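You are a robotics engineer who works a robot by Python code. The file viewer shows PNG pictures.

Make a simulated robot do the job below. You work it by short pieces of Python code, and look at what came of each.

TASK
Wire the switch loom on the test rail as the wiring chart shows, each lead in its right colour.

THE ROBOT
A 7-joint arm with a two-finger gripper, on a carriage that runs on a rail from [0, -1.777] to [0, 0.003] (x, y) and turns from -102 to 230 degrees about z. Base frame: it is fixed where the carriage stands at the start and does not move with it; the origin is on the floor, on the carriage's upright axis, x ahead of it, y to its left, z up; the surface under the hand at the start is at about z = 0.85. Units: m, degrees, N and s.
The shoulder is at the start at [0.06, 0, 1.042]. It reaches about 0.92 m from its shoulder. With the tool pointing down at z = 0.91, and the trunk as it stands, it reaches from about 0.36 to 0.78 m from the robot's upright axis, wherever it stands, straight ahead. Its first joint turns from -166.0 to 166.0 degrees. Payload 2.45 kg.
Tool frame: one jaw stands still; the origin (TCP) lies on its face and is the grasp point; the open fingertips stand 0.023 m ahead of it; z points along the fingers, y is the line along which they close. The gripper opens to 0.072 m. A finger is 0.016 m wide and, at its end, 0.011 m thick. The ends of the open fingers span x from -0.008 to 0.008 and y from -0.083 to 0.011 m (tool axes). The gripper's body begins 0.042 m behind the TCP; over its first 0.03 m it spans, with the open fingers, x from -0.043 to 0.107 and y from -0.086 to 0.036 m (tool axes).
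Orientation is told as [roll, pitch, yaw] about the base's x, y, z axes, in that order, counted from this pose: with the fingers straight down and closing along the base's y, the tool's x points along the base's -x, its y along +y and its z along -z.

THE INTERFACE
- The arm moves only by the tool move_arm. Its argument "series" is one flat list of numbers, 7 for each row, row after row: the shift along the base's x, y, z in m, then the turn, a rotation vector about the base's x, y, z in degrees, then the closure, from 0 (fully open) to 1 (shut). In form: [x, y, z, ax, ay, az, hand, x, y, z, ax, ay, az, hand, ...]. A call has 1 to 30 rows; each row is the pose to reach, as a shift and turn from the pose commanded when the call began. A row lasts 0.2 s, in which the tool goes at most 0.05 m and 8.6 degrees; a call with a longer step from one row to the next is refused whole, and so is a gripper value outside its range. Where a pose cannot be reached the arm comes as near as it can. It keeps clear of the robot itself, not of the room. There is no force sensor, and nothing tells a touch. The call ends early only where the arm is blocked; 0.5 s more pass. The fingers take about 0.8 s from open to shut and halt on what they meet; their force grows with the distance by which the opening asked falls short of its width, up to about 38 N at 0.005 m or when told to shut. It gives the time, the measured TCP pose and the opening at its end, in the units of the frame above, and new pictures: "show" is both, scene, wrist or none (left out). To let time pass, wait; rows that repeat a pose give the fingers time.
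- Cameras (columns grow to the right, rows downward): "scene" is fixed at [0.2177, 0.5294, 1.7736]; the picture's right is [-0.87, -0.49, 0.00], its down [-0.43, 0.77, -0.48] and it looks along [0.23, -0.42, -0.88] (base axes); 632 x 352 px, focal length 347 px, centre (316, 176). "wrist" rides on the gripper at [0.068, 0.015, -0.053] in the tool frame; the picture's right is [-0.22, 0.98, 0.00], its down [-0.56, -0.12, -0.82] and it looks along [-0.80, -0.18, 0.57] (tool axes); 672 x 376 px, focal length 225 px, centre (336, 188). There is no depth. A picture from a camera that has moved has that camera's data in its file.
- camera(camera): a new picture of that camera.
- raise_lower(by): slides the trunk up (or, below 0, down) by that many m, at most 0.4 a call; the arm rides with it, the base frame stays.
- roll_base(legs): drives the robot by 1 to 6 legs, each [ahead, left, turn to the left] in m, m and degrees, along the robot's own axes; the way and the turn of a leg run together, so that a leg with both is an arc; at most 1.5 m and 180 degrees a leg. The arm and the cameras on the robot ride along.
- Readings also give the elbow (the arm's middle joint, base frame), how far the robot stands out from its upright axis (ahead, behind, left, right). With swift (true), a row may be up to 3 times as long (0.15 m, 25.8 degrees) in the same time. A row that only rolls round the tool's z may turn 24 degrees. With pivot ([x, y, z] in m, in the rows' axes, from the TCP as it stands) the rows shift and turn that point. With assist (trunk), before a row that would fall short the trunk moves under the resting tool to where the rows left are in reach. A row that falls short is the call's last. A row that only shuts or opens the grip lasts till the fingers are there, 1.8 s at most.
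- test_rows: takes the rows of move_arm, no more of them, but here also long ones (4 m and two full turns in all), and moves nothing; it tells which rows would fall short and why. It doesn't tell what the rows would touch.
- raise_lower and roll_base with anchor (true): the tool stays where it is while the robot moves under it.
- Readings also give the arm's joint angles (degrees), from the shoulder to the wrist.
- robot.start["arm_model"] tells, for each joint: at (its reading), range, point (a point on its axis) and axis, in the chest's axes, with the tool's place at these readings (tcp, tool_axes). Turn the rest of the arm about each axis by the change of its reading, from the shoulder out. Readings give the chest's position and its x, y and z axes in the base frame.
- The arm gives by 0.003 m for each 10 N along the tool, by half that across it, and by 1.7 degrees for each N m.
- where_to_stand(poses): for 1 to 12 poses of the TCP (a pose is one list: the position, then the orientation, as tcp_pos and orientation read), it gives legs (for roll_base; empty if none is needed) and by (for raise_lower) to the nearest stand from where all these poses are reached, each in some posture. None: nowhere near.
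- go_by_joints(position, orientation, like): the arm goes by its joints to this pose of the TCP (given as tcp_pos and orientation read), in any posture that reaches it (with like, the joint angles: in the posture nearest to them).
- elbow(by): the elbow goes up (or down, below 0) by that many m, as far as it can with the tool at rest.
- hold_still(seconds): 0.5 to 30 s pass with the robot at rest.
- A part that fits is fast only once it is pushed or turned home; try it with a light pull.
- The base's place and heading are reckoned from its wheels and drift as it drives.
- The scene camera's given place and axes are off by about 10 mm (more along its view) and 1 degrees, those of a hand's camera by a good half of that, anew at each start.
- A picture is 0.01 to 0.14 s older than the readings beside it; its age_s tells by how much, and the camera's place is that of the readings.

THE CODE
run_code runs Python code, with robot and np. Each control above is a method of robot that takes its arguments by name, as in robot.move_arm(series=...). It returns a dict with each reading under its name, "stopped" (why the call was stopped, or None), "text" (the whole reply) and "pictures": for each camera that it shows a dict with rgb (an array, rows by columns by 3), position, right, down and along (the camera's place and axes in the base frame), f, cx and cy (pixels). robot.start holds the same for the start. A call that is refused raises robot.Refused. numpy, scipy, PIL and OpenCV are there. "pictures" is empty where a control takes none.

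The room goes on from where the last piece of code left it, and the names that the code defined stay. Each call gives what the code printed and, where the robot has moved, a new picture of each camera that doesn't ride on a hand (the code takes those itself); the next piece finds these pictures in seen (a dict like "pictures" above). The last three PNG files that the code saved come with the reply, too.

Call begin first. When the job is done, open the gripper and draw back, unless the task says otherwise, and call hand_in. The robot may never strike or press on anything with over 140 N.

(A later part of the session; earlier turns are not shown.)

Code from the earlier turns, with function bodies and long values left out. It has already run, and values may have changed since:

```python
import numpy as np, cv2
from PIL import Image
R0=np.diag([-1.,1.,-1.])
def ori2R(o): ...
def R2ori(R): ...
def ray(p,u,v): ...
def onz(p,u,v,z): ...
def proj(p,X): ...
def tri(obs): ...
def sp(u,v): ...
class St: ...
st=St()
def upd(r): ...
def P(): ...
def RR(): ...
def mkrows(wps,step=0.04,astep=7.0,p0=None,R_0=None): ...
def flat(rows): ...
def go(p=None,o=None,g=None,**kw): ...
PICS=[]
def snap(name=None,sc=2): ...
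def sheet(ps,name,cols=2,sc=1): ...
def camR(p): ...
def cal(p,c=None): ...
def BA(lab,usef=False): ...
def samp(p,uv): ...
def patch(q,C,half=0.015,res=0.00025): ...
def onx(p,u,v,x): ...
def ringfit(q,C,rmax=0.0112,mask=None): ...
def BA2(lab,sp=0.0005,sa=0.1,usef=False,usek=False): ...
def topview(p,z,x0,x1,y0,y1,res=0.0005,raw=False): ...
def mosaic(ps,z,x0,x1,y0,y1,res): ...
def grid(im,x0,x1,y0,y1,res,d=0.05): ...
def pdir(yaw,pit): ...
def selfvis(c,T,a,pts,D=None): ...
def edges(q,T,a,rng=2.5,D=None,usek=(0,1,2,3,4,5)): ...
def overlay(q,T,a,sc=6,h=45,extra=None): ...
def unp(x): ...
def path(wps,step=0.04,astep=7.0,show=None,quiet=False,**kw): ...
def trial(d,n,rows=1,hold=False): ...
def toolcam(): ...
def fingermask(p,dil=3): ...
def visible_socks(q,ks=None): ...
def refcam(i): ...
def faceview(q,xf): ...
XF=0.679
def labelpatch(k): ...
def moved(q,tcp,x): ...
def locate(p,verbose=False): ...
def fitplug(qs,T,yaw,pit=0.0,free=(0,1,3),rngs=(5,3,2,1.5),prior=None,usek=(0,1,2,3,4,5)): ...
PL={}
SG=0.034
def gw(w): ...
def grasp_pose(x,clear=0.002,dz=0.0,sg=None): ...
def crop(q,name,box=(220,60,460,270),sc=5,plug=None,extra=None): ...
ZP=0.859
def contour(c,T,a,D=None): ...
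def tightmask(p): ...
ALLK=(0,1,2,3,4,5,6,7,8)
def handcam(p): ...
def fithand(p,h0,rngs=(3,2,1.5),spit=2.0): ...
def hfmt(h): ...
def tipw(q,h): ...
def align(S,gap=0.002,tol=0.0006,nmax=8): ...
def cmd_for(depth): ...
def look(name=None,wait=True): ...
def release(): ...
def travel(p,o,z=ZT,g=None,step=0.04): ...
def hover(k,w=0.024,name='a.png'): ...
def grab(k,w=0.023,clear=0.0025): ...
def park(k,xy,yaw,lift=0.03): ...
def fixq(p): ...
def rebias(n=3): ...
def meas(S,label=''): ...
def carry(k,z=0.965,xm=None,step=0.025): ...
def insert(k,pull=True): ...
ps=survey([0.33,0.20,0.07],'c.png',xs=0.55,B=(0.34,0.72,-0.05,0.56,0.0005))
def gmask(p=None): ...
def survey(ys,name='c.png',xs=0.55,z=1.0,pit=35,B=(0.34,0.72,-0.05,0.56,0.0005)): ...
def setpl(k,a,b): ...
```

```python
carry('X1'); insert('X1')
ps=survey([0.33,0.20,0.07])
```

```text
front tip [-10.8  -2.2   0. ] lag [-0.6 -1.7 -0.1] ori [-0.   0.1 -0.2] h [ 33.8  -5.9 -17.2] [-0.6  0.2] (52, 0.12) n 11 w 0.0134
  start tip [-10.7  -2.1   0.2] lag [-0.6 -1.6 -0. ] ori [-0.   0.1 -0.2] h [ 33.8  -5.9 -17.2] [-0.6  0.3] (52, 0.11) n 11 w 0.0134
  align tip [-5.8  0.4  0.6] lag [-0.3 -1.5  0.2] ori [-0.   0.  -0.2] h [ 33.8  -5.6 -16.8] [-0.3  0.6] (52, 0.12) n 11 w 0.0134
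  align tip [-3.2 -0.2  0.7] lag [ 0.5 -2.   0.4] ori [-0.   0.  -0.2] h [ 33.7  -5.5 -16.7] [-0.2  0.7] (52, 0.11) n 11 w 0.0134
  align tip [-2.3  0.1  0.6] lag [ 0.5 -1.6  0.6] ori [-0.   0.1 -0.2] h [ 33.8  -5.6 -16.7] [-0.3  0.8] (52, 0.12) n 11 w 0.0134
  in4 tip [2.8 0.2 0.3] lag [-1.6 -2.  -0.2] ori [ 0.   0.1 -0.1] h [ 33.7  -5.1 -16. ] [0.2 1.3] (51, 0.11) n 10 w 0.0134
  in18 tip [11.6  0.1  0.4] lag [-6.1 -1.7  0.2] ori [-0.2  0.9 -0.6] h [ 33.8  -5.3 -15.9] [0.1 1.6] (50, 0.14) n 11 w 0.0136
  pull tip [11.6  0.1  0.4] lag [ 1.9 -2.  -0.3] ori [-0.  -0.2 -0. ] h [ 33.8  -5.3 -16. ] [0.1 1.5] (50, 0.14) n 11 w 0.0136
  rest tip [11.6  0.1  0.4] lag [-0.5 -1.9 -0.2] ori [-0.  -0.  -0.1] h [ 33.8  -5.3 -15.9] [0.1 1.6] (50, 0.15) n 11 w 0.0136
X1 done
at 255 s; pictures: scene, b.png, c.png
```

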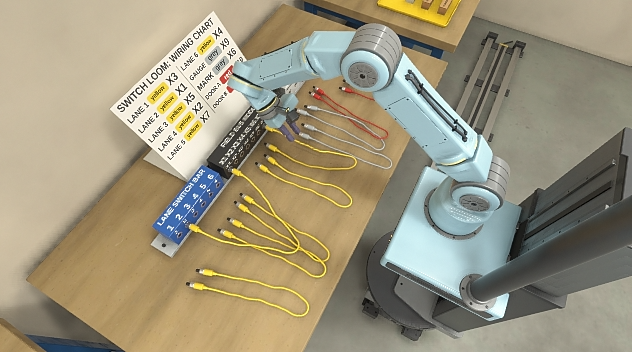

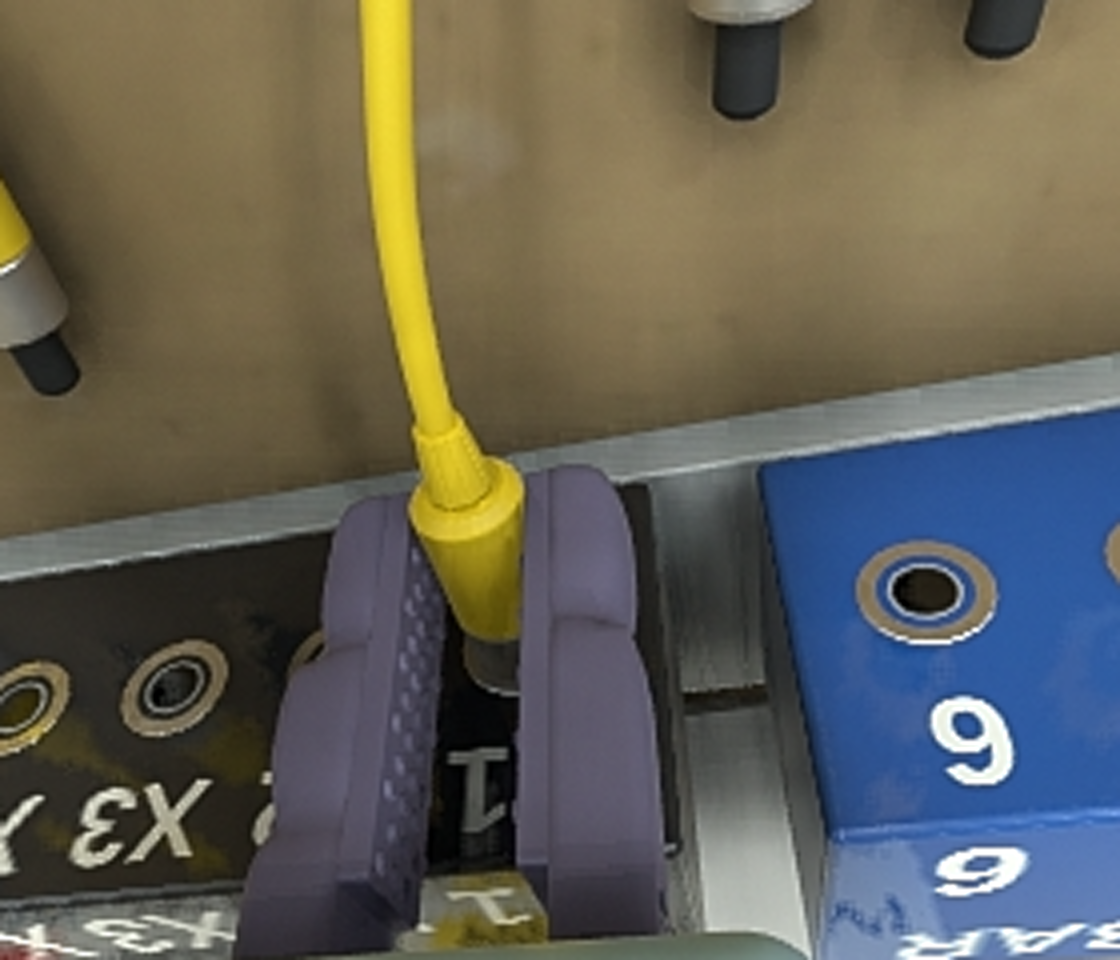

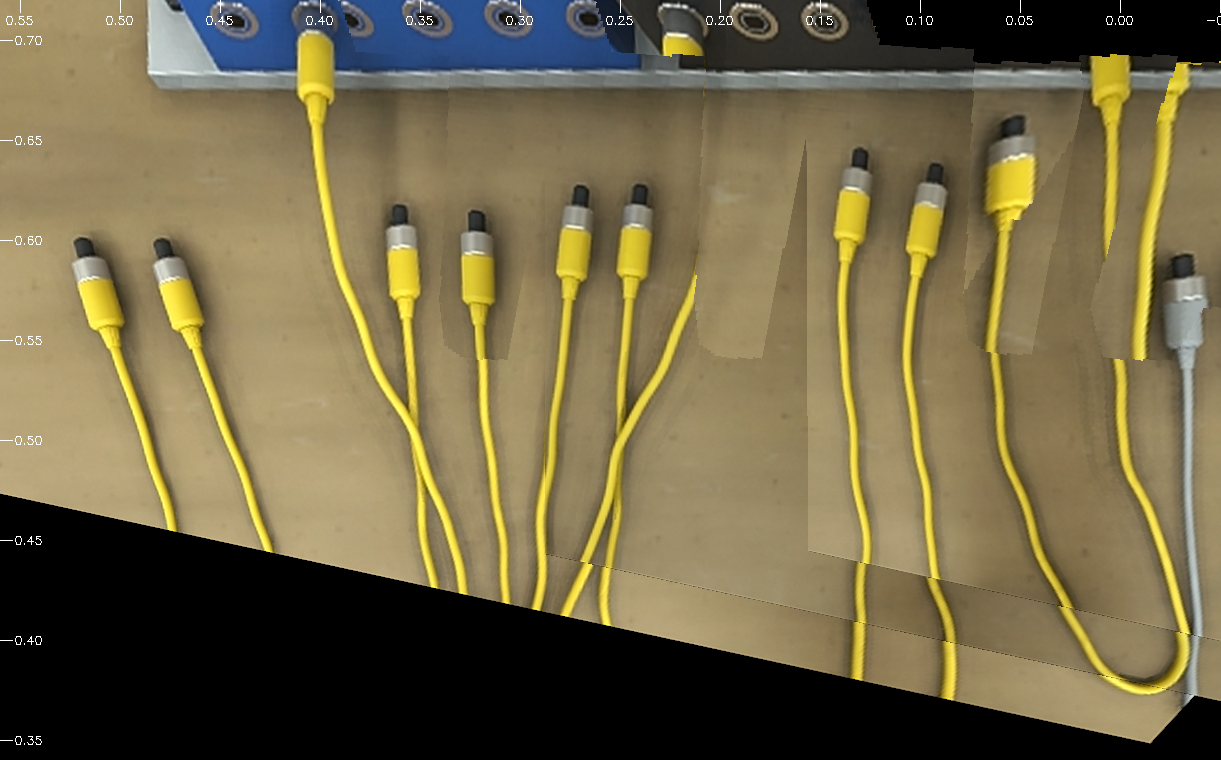

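```python
hover('Y2b'); grab('Y2b'); carry('X2');
```

```text
hover Y2b moved [-0. -0.] 0.3 (98, 0.11) n 5
 down [ 34.1  -7.9 -19.9] dyaw -0.2 (65, 0.09) n 3
 down [ 33.1  -8.3 -17.8] dyaw 0.1 (68, 0.13) n 3
 held tip [ 33.7  -5.5 -17.8] mm yaw 0.0 pit 0.0 (53, 0.17) w 0.013
  front tip [-11.1  -1.9  -1.7] lag [-0.8 -1.5 -1.4] ori [ 0.1 -0.2  0.1] h [ 33.3  -5.9 -18.2] [-0.7 -1. ] (55, 0.12) n 10 w 0.013
at 267 s; pictures: scene, a.png, b.png
```

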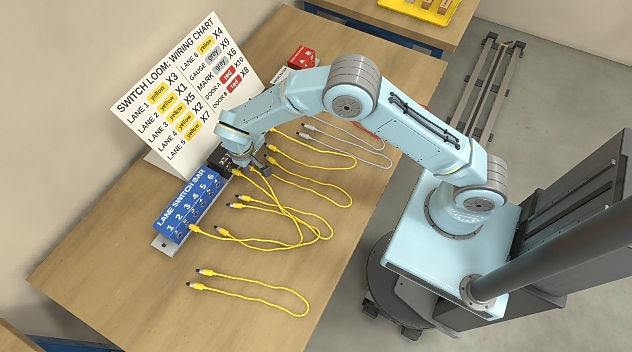

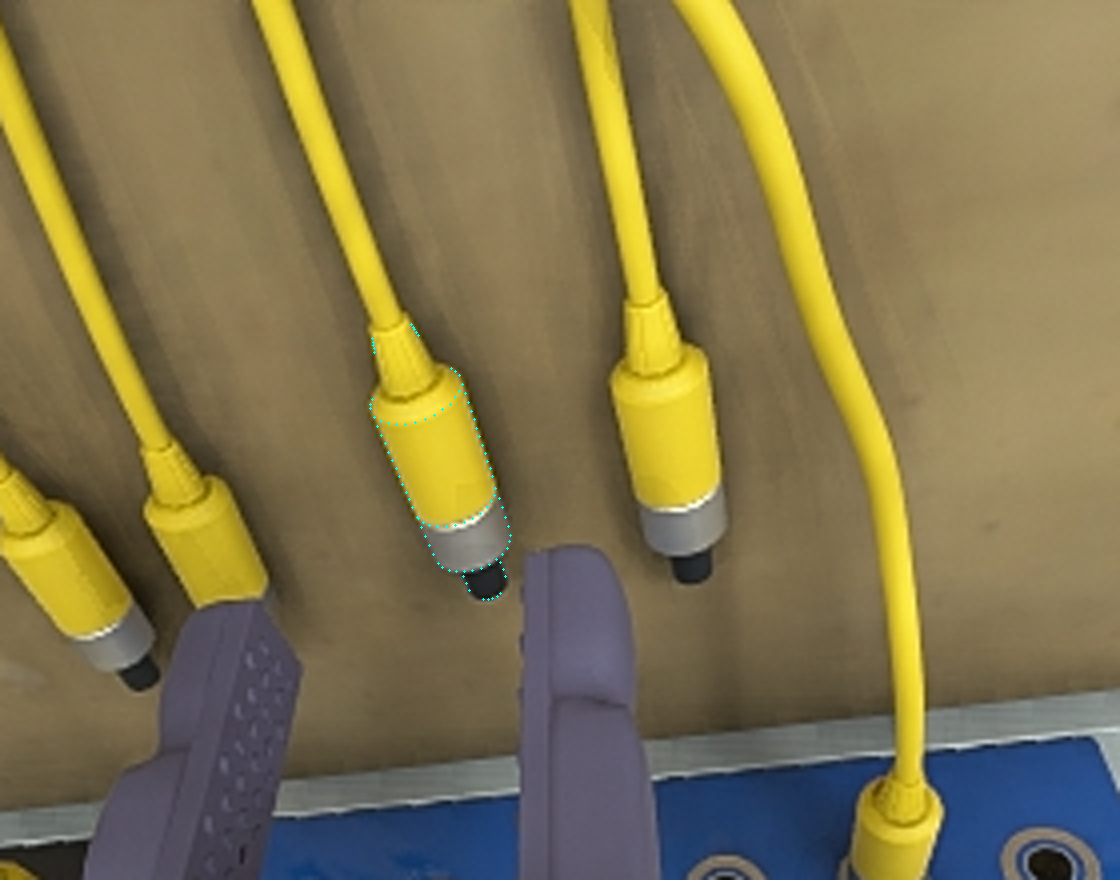

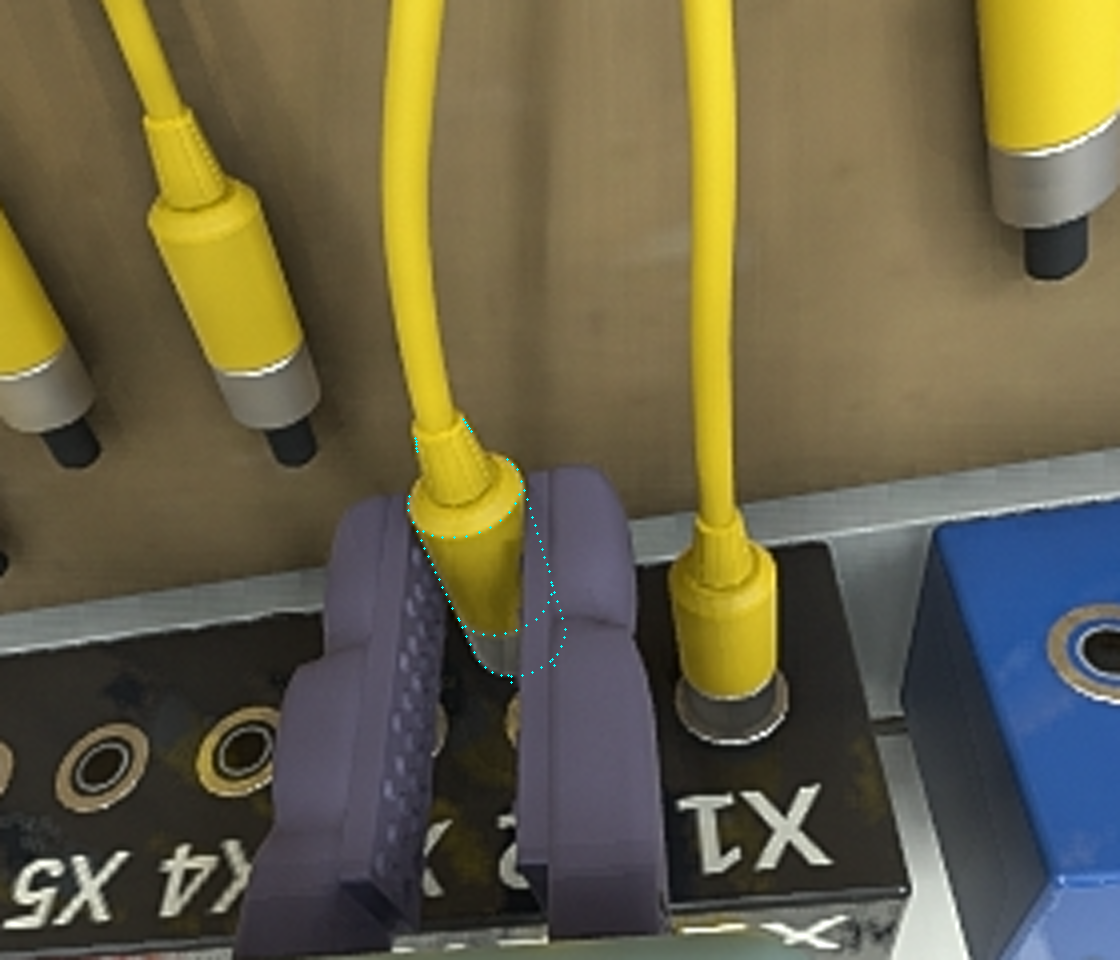

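```python
st.cp=st.cp+[-0.0005,-0.0012,-0.0002]
insert('X2')
ps=survey([0.20,0.33])
```

```text
start tip [-11.2  -1.9  -1.6] lag [-0.3 -0.3 -1.2] ori [ 0.1 -0.2  0.1] h [ 33.3  -5.9 -18.2] [-0.8 -1. ] (55, 0.13) n 10 w 0.013
  align tip [-5.5  0.4 -0.2] lag [ 0.2  0.1 -1.3] ori [ 0.1 -0.2  0.1] h [ 33.3  -6.  -18.2] [-0.8 -1. ] (55, 0.16) n 10 w 0.013
  align tip [-3.4  0.6  0.3] lag [ 0.5  0.6 -0.8] ori [ 0.1 -0.2  0.1] h [ 33.4  -6.1 -18.4] [-1.  -1.1] (56, 0.17) n 10 w 0.013
  align tip [-2.1  0.2  1.2] lag [1.  0.5 0.3] ori [ 0.1 -0.2  0. ] h [ 33.3  -6.1 -18.4] [-1.  -1.2] (55, 0.15) n 10 w 0.013
  in4 tip [-0.1  0.7  0.7] lag [-4.   1.3  0.5] ori [ 0.1  0.5 -0.2] h [ 33.3  -6.2 -18.5] [-1.1 -1.4] (56, 0.18) n 10 w 0.013
  back tip [-2.6 -0.1  2.2] lag [0.8 0.3 1.6] ori [ 0.1 -0.2  0. ] h [ 33.3  -6.2 -18.5] [-1.  -1.3] (55, 0.16) n 10 w 0.013
  in4 tip [ 2.7 -0.3 -0.5] lag [-1.3 -0.1 -0.7] ori [ 0.1  0.2 -0.1] h [ 33.4  -5.9 -18.3] [-0.7 -1.2] (52, 0.17) n 11 w 0.013
  in18 tip [11.4  0.1  0.4] lag [-5.7 -0.  -0.7] ori [-0.   0.7 -0.4] h [ 33.1  -5.4 -17. ] [-0.2 -0.1] (52, 0.19) n 10 w 0.013
  pull tip [11.2  0.4  0.8] lag [ 2.5 -0.4 -1.1] ori [ 0.2 -0.4  0.1] h [ 33.   -5.2 -16.7] [-0.  0.] (52, 0.21) n 11 w 0.013
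  rest tip [11.3  0.2  0.9] lag [ 0.2 -0.3 -1. ] ori [ 0.1  0.  -0. ] h [ 33.   -5.3 -16.7] [-0.1  0.2] (52, 0.21) n 11 w 0.013
X2 done
at 287 s; pictures: scene, b.png, c.png
```

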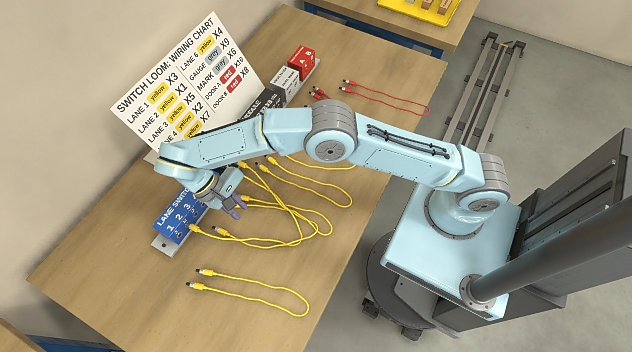

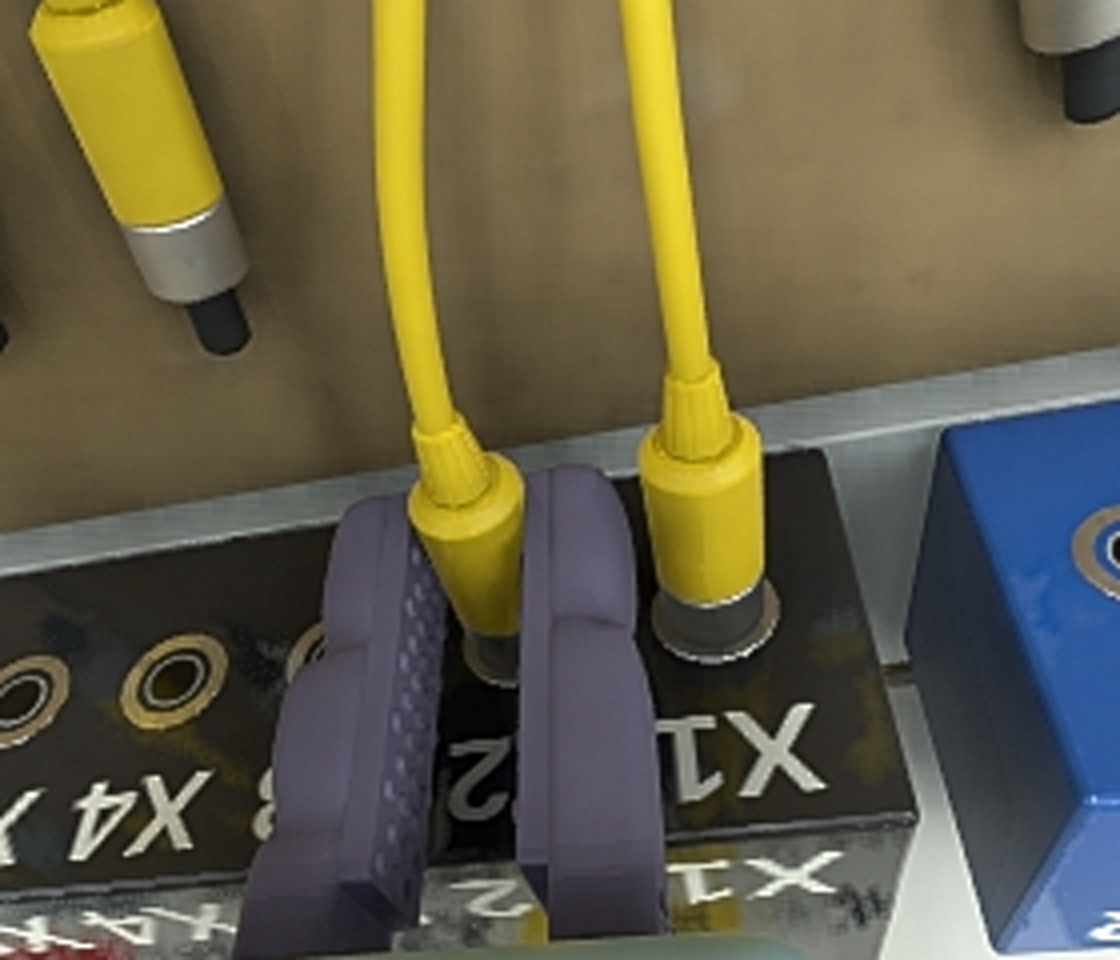

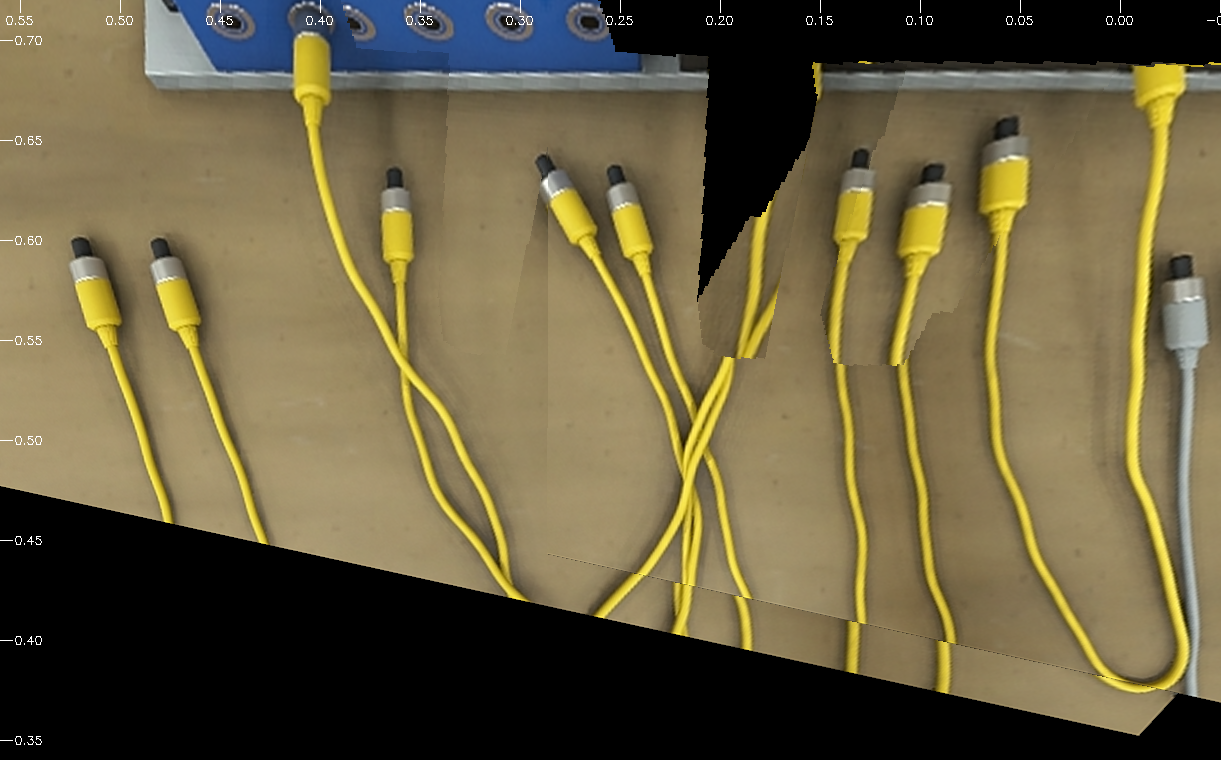

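```python
ZOFF=0.0001
def meas(S,label=''):
    q=look(); h,f,qh=fithand(q,st.h,rngs=(2.5,1.5),spit=0.7); st.qh=qh; st.hm=h; st.f=f
    # slip seen across the line of sight, at the grip point
    v=st.h[:3]-[SG,0,0]-qh['position']; v/=np.linalg.norm(v)
    d=(h[:3]-pdir(h[3],h[4])*SG)-(st.h[:3]-[SG,0,0]); d=d-(d@v)*v
    u=np.array([1.,0,0])-v[0]*v; sx=(d@u)/(u@u); st.slip=sx
    hh=np.array([st.h[0]+sx,-0.0054,st.h[2]])
    e=q['ttcp']+q['tR']@R0@hh-np.array([XF,S[1],S[2]+ZOFF])
    print(' ',label,'tip',(e*1000).round(1),'lag',((q['ttcp']-st.cp)*1000).round(1),'pitch',R2ori(q['tR'])[1].round(1),'slip',round(sx*1000,1),np.degrees(h[3:]).round(1),f,'n',q['n'],'w',st.r['grip_width'])
    return e
for k,a,b in (('Y2a',(394,168),(399,260)),('Y3a',(541,155),(584,238)),('Y3b',(613,166),(639,254))): setpl(k,a,b)
hover('Y2a'); grab('Y2a'); carry('L4'); insert('L4')
ps=survey([0.33,0.20,0.07],xs=0.56)
```

```text
Y2a [0.634  0.3618] 2.3 (206, 0.14)
Y3a [0.6401 0.2897] 29.0 (182, 0.13)
Y3b [0.6354 0.2538] 16.9 (111, 0.15)
hover Y2a moved [ 0.1 -0.1] 0.2 (98, 0.12) n 4
 down [ 32.8  -9.9 -18.9] dyaw 0.8 (78, 0.14) n 2
 held tip [ 33.   -5.4 -18.9] mm yaw 0.0 pit 0.0 (54, 0.16) w 0.0136
  front tip [-9.7  0.2  0.8] lag [-0.1  0.5  0.6] pitch -0.3 slip 0.3 [-0.3  0.5] (54, 0.11) n 5 w 0.0136
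  start tip [-9.7  0.2  0.8] lag [-0.   0.5  0.6] pitch -0.3 slip 0.3 [-0.3  0.5] (54, 0.11) n 5 w 0.0136
  align tip [-5.5 -0.3 -0.8] lag [ 0.5  0.1 -0.1] pitch -0.2 slip 0.3 [-0.4  0.4] (54, 0.12) n 6 w 0.0136
  align tip [-4.1 -0.7  0.1] lag [ 0.2 -0.5  0.4] pitch -0.2 slip 0.2 [-0.4  0.4] (54, 0.11) n 6 w 0.0136
  align tip [-2.5 -1.  -0.1] lag [ 0.7 -1.1  0.2] pitch -0.3 slip 0.3 [-0.2  0.5] (54, 0.12) n 6 w 0.0136
  in4 tip [ 3.2 -0.   0.3] lag [-1.4 -0.4  0.7] pitch -0.0 slip 0.7 [0.6 1.3] (52, 0.13) n 7 w 0.0133
  in18 tip [12.1  0.   0.1] lag [-5.7 -0.1  0.9] pitch 0.6 slip 0.7 [0.5 1.4] (53, 0.12) n 7 w 0.0135
  pull tip [12.1  0.   0.2] lag [ 1.8 -0.5  0.4] pitch -0.3 slip 0.8 [0.6 1.5] (52, 0.15) n 7 w 0.0132
  rest tip [12.2  0.   0.1] lag [-0.5 -0.3  0.6] pitch -0.0 slip 0.8 [0.5 1.5] (52, 0.12) n 7 w 0.0137
L4 done
at 315 s; pictures: scene, a.png, b.png, c.png
```

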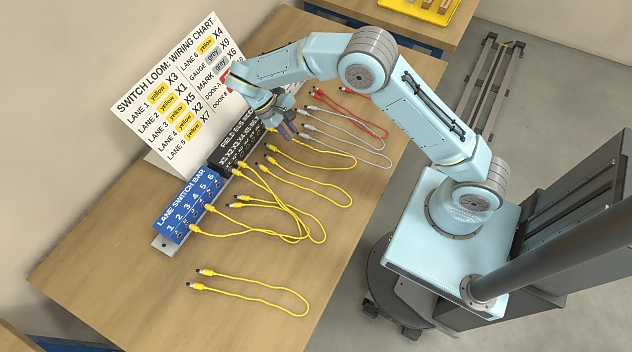

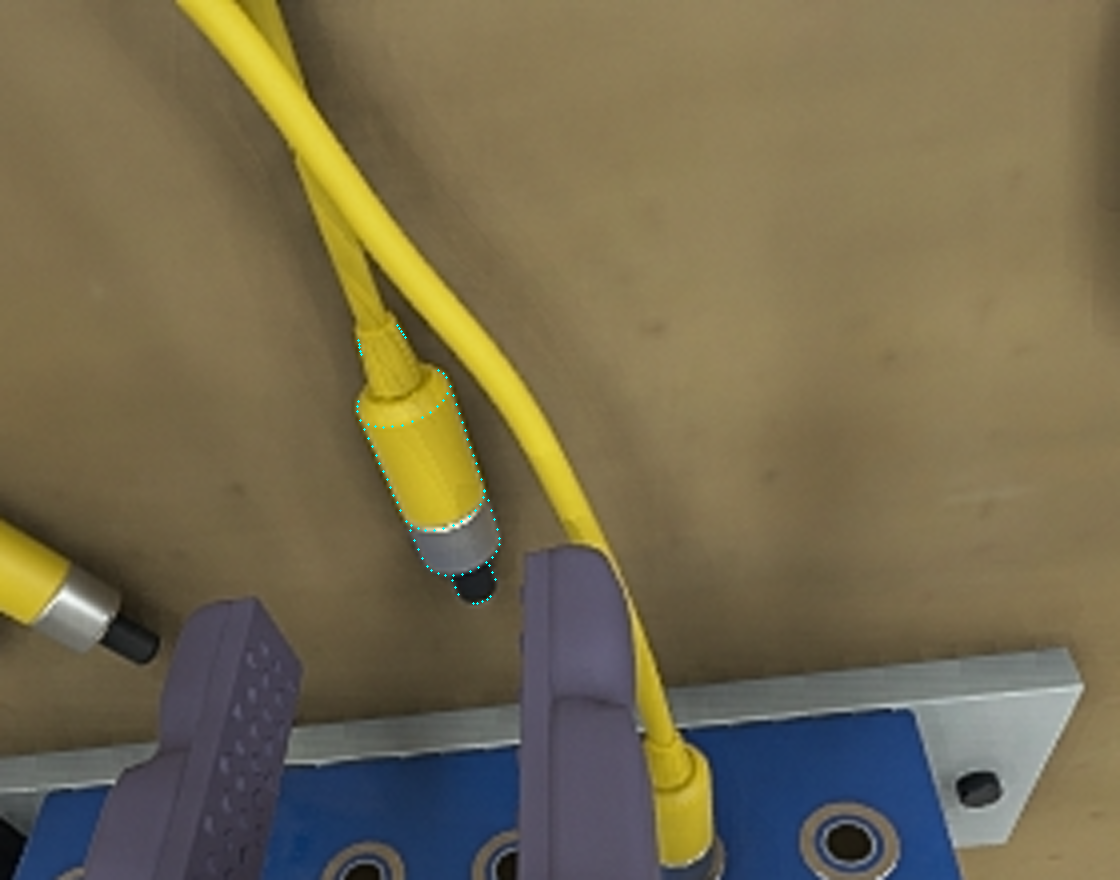

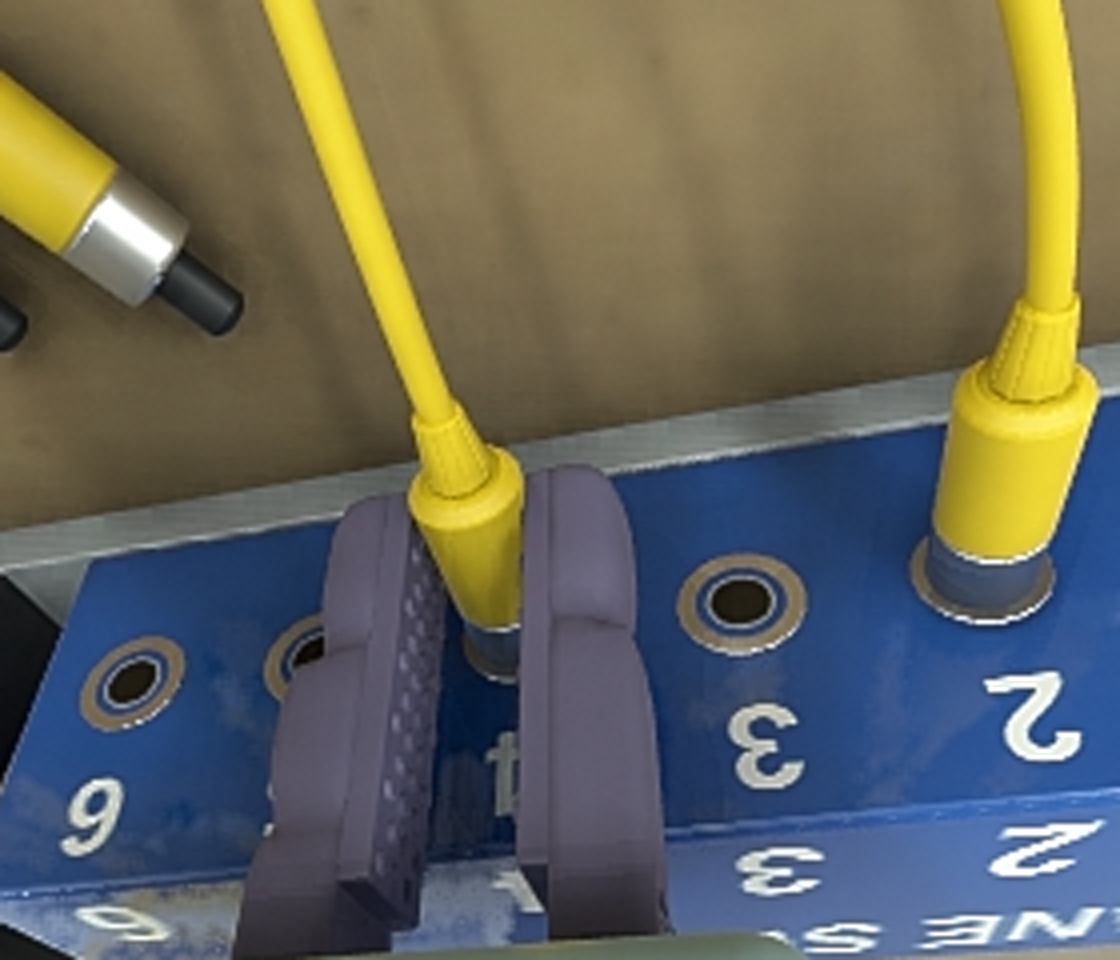

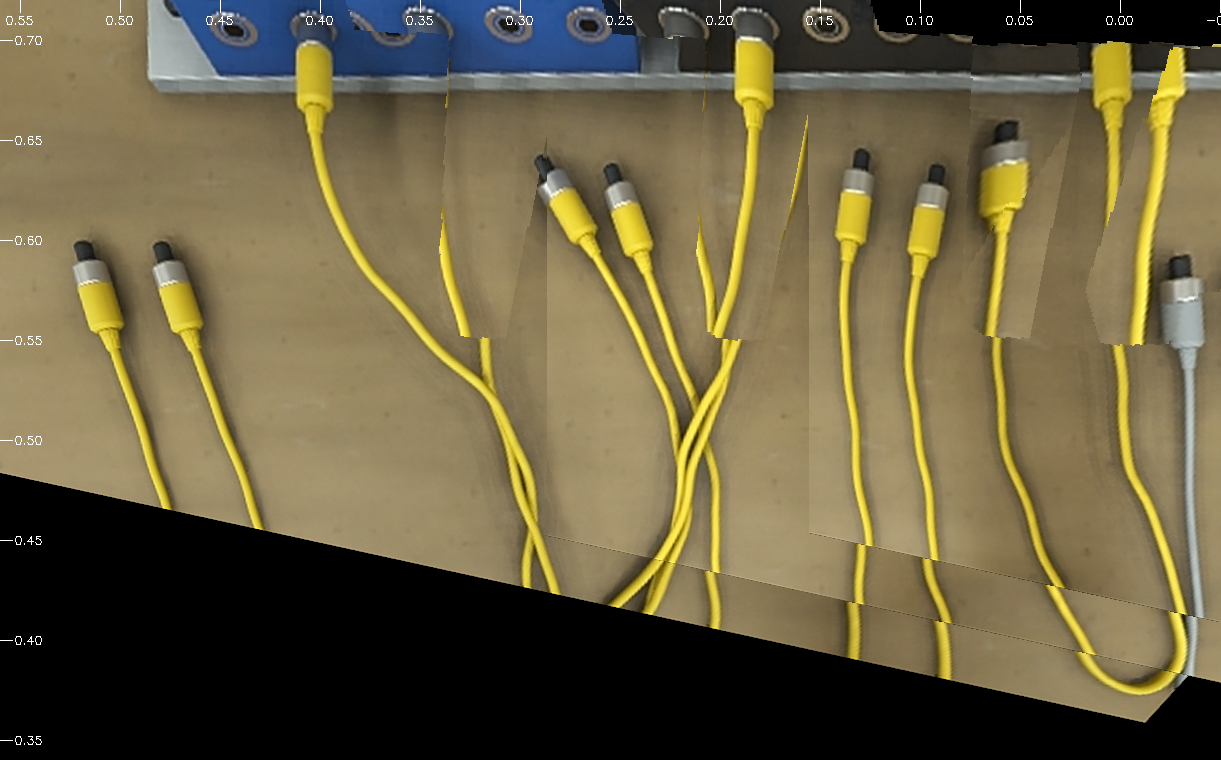

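```python
hover('Y5b'); grab('Y5b'); carry('X5',z=0.94,xm=0.605); insert('X5')
hover('Y5a',name='c.png');
```

```text
hover Y5b moved [-0.1  0.1] 0.2 (98, 0.12) n 7
 down [ 34.3 -10.4 -18.8] dyaw -0.1 (75, 0.19) n 2
 down [ 33.9  -8.3 -17.8] dyaw -0.1 (67, 0.14) n 3
 held tip [ 34.4  -5.8 -17.8] mm yaw 0.0 pit 0.0 (54, 0.15) w 0.0132
  front tip [-9.7 -0.8  1. ] lag [ 0.3 -1.2  0.9] pitch -0.1 slip 0.0 [-0.3 -0.2] (53, 0.16) n 9 w 0.0132
  start tip [-9.6 -0.8  1.1] lag [ 0.3 -1.2  1. ] pitch -0.1 slip 0.0 [-0.3 -0.2] (53, 0.16) n 9 w 0.0132
  align tip [-5.8  0.8 -0.4] lag [ 0.5 -0.4  0.5] pitch -0.2 slip 0.0 [-0.3 -0.2] (53, 0.15) n 8 w 0.0132
  align tip [-4.5  0.4 -0.6] lag [-0.  -0.4  0.2] pitch -0.2 slip -0.0 [-0.3 -0.3] (53, 0.16) n 8 w 0.0132
  align tip [-3.6  0.8 -0.6] lag [-0.3  0.2 -0. ] pitch -0.2 slip -0.0 [-0.3 -0.3] (53, 0.15) n 8 w 0.0132
  in4 tip [ 3.4 -0.1 -1.2] lag [-1.2 -0.4 -0.6] pitch 0.0 slip 0.3 [0.1 0.7] (53, 0.13) n 8 w 0.0132
  in18 tip [12.9 -0.1 -1.2] lag [-5.2 -0.4 -0.4] pitch 0.6 slip 0.4 [0.2 1. ] (51, 0.11) n 9 w 0.0132
  pull tip [13.2 -0.1 -1.1] lag [ 1.8 -0.4 -0.7] pitch -0.2 slip 0.6 [0.5 1.6] (51, 0.13) n 9 w 0.0132
  rest tip [12.9 -0.1 -1.2] lag [-0.6 -0.3 -0.6] pitch 0.1 slip 0.4 [0.1 1. ] (51, 0.12) n 9 w 0.0132
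X5 done
hover Y5a moved [0. 0.] 0.0 (0, 9) n 9
Traceback (most recent call last):
  File "code40", line 2, in <module>
    hover('Y5a',name='c.png');
    ~~~~~^^^^^^^^^^^^^^^^^^^^
  File "code30", line 15, in hover
    if f[0]<35 or f[1]>0.4: raise RuntimeError('poor fit')
                            ^^^^^^^^^^^^^^^^^^^^^^^^^^^^^^
RuntimeError: poor fit
at 341 s; pictures: scene, a.png, b.png, c.png
```

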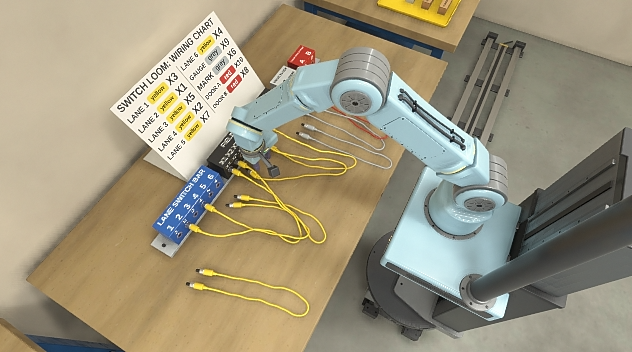

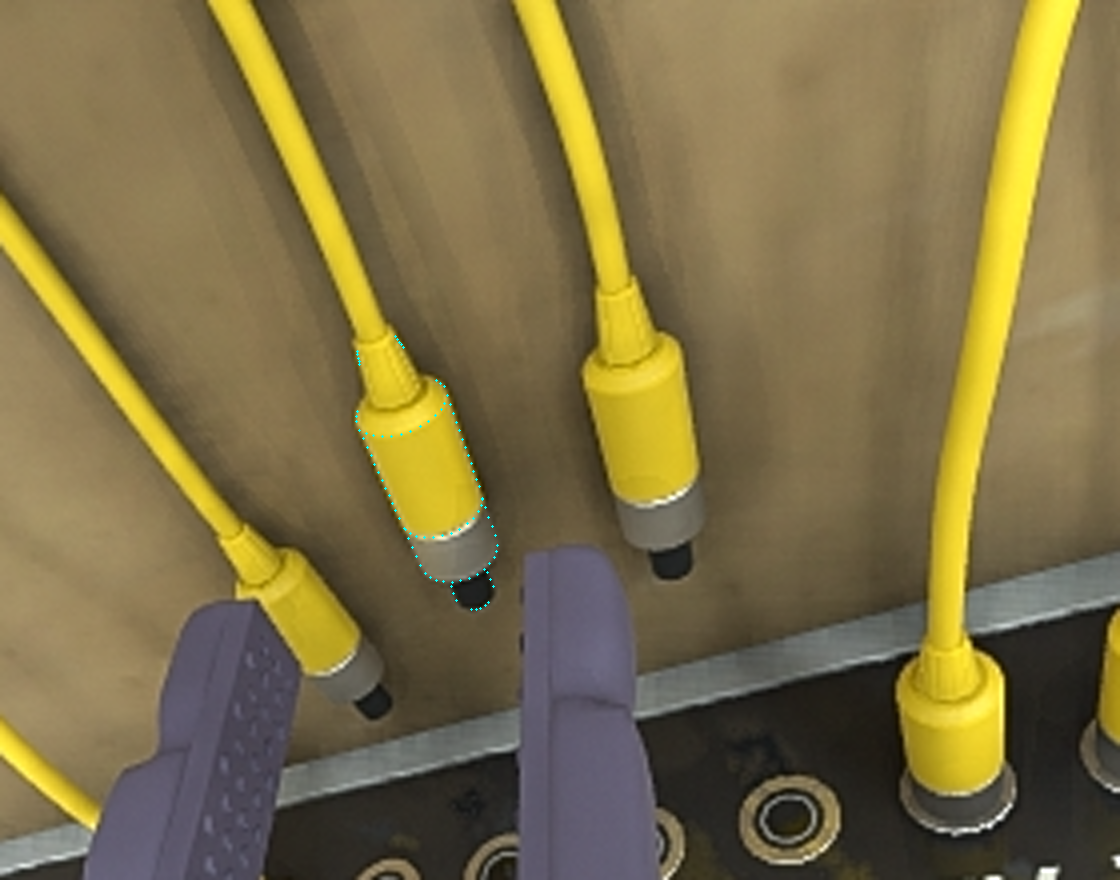

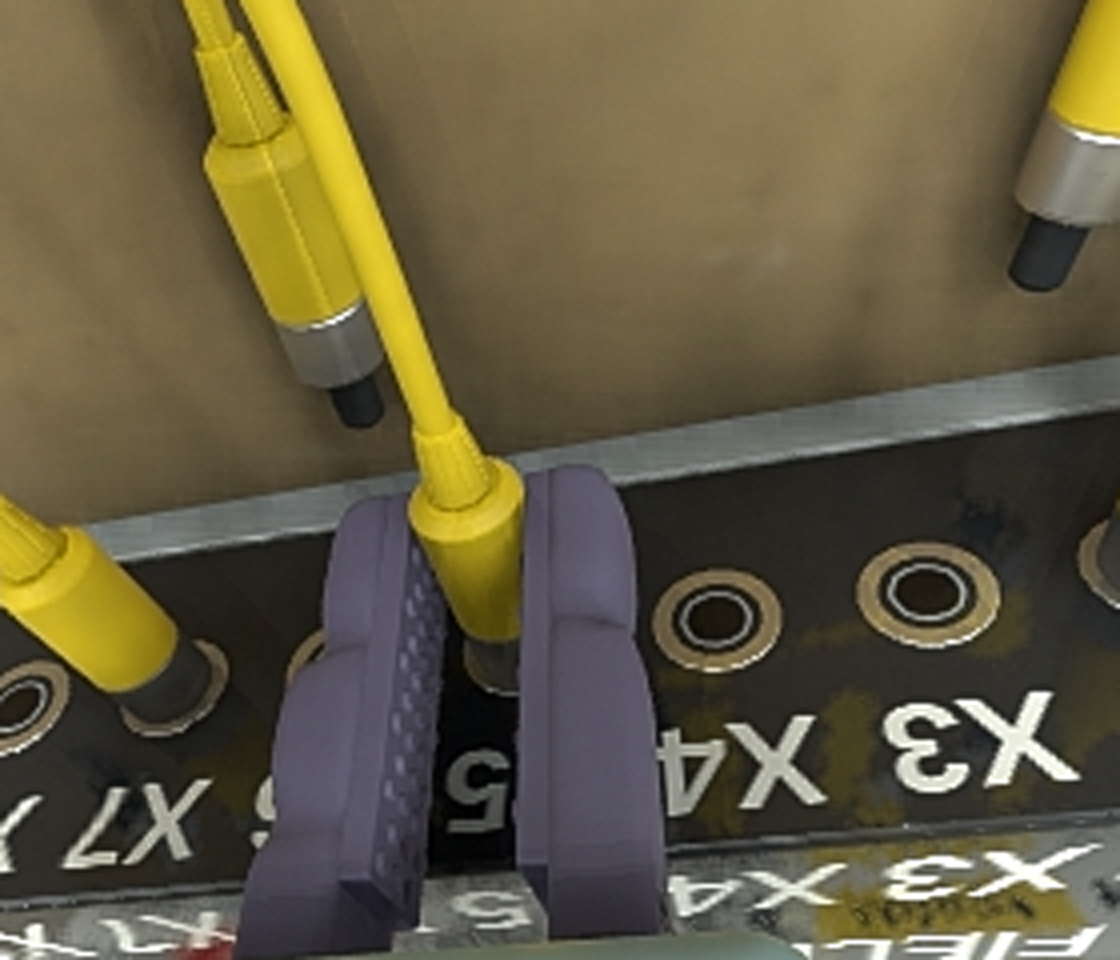

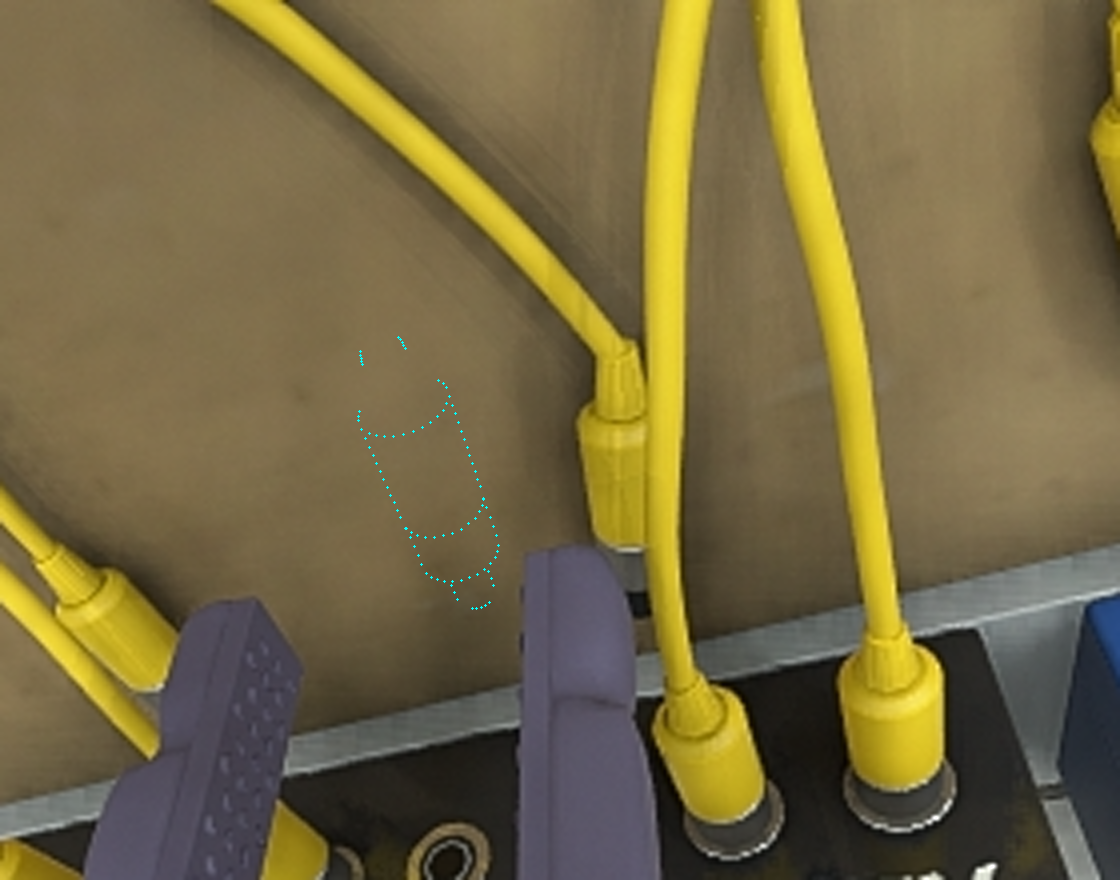

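```python
go(st.cp+[0,0,0.05],quiet=True)
ps=[]
for y in (0.12,0.22,0.02):
    go([0.58,y,0.98],[0,35,0],quiet=True); ps.append(look('a.png' if y==0.12 else ('b.png' if y==0.22 else None)))
st.ps=[PICS[q['id']] for q in ps]
B=st.B=(0.36,0.72,-0.10,0.35,0.0004)
Image.fromarray(grid(mosaic(st.ps[:1],ZP,*B),*B)).save('c.png')
```

```text
at 347 s; pictures: scene, a.png, b.png, c.png
```

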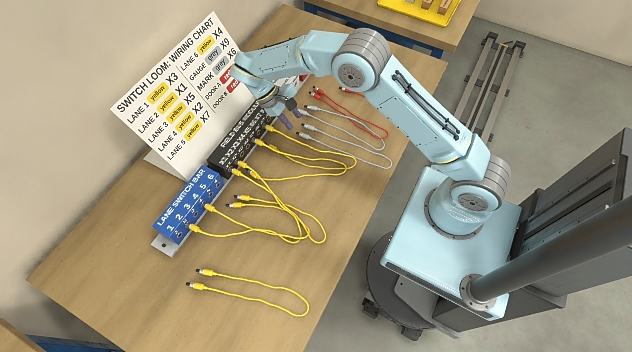

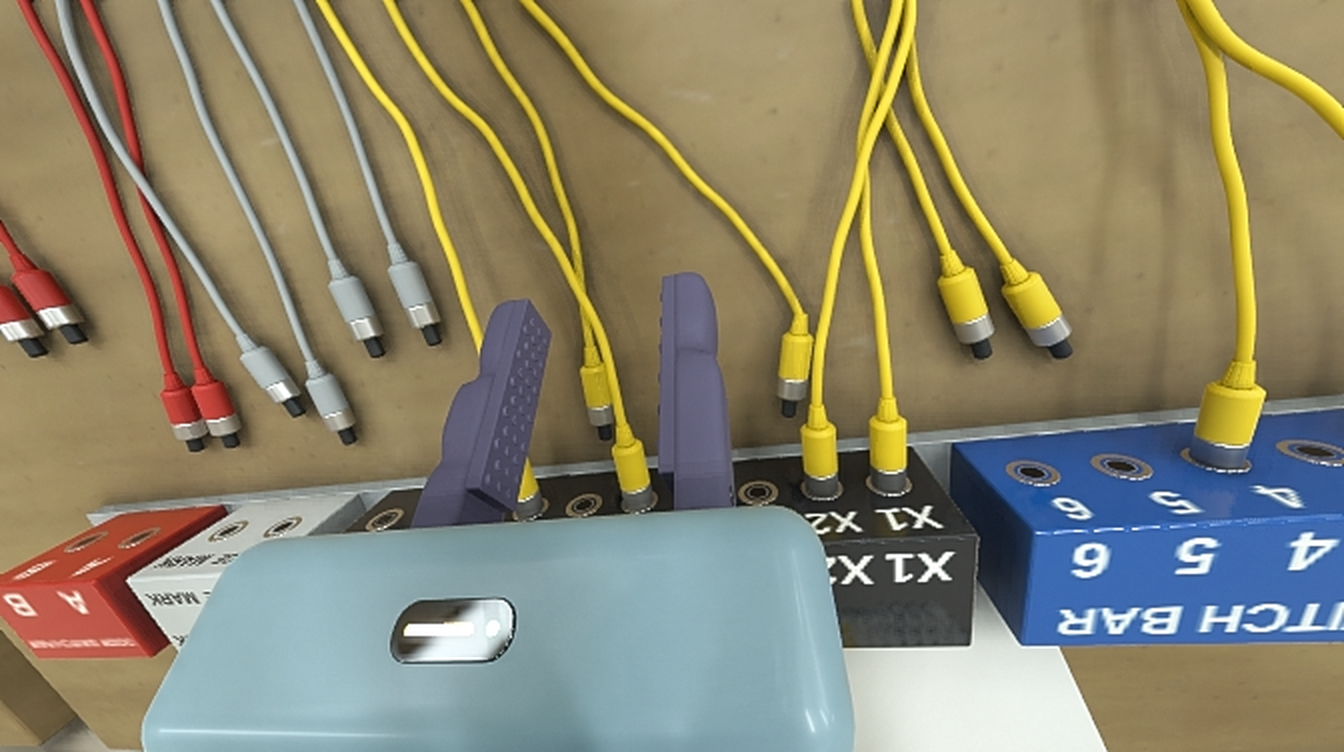

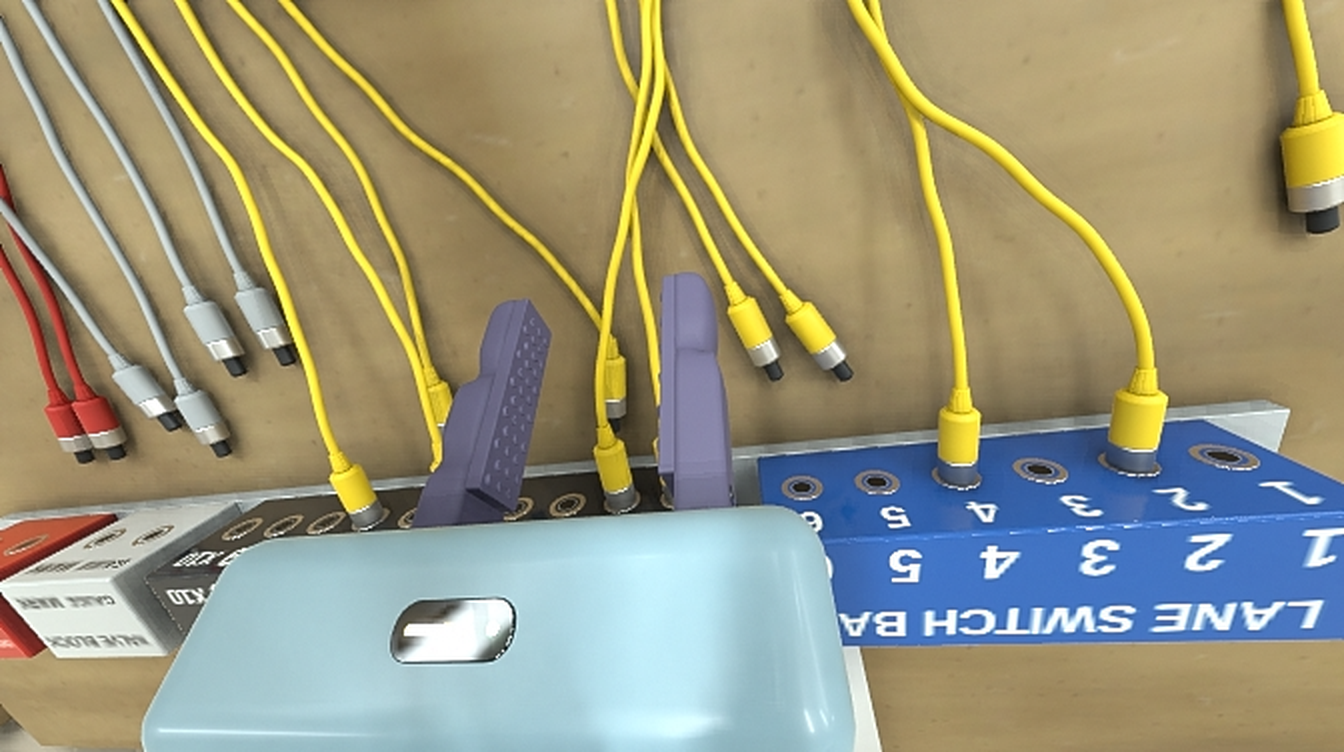

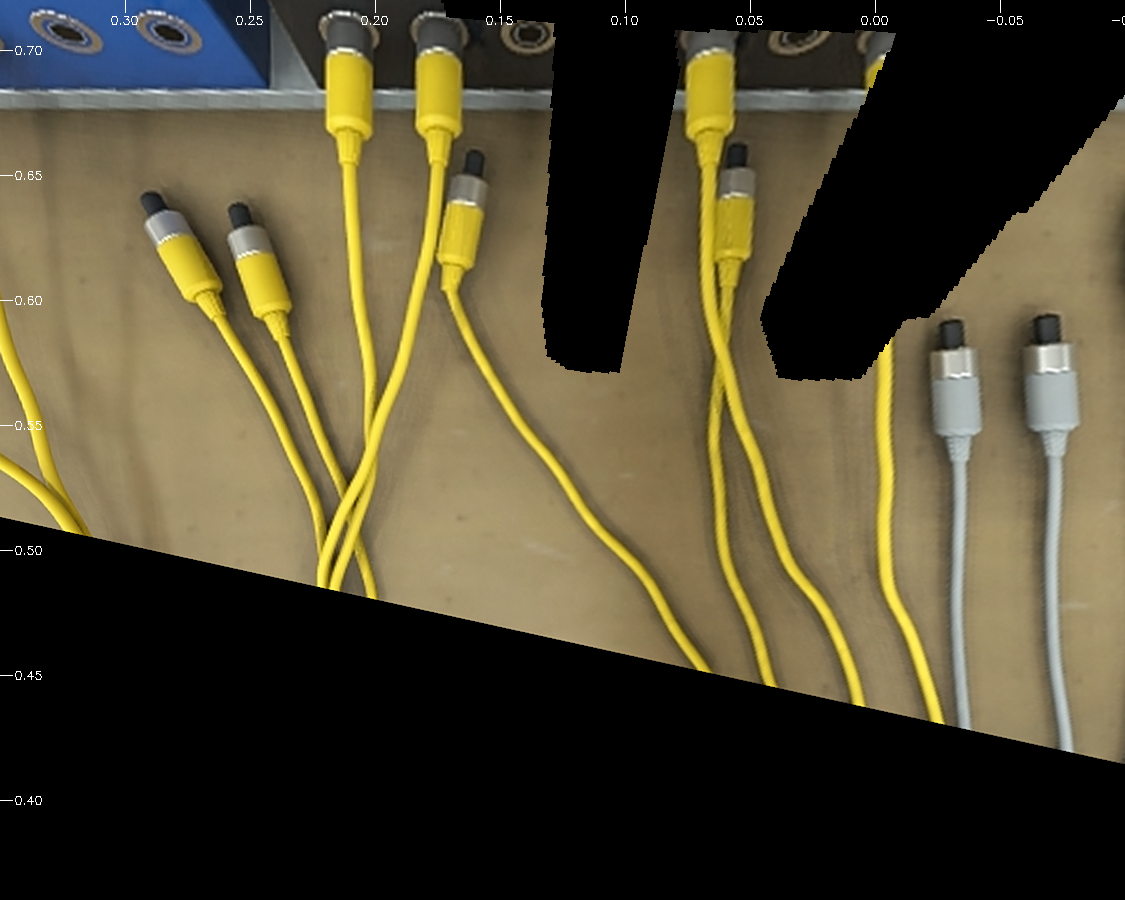

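```python
yw=np.radians(27); C=np.array([0.578,0.158,0.8760]); n=np.array([-np.sin(yw),np.cos(yw),0])
go([0.56,0.10,0.98],[0,0,10],quiet=True)
travel(C+n*0.005+[0,0,0.035],[0,0,27],g=gw(0.013))
go(C+n*0.005,step=0.008); q=look(); print(q['ttcp'],q['n']); crop(q,'a.png',box=(200,20,480,260),sc=4);
```

```text
at [0.5761 0.166  0.8771] [-0.3, 0.3, 27.2] w 0.0131 err [0.4 3.5 1.1]
[0.5771 0.1648 0.8766] 2
at 352 s; pictures: scene, a.png
```

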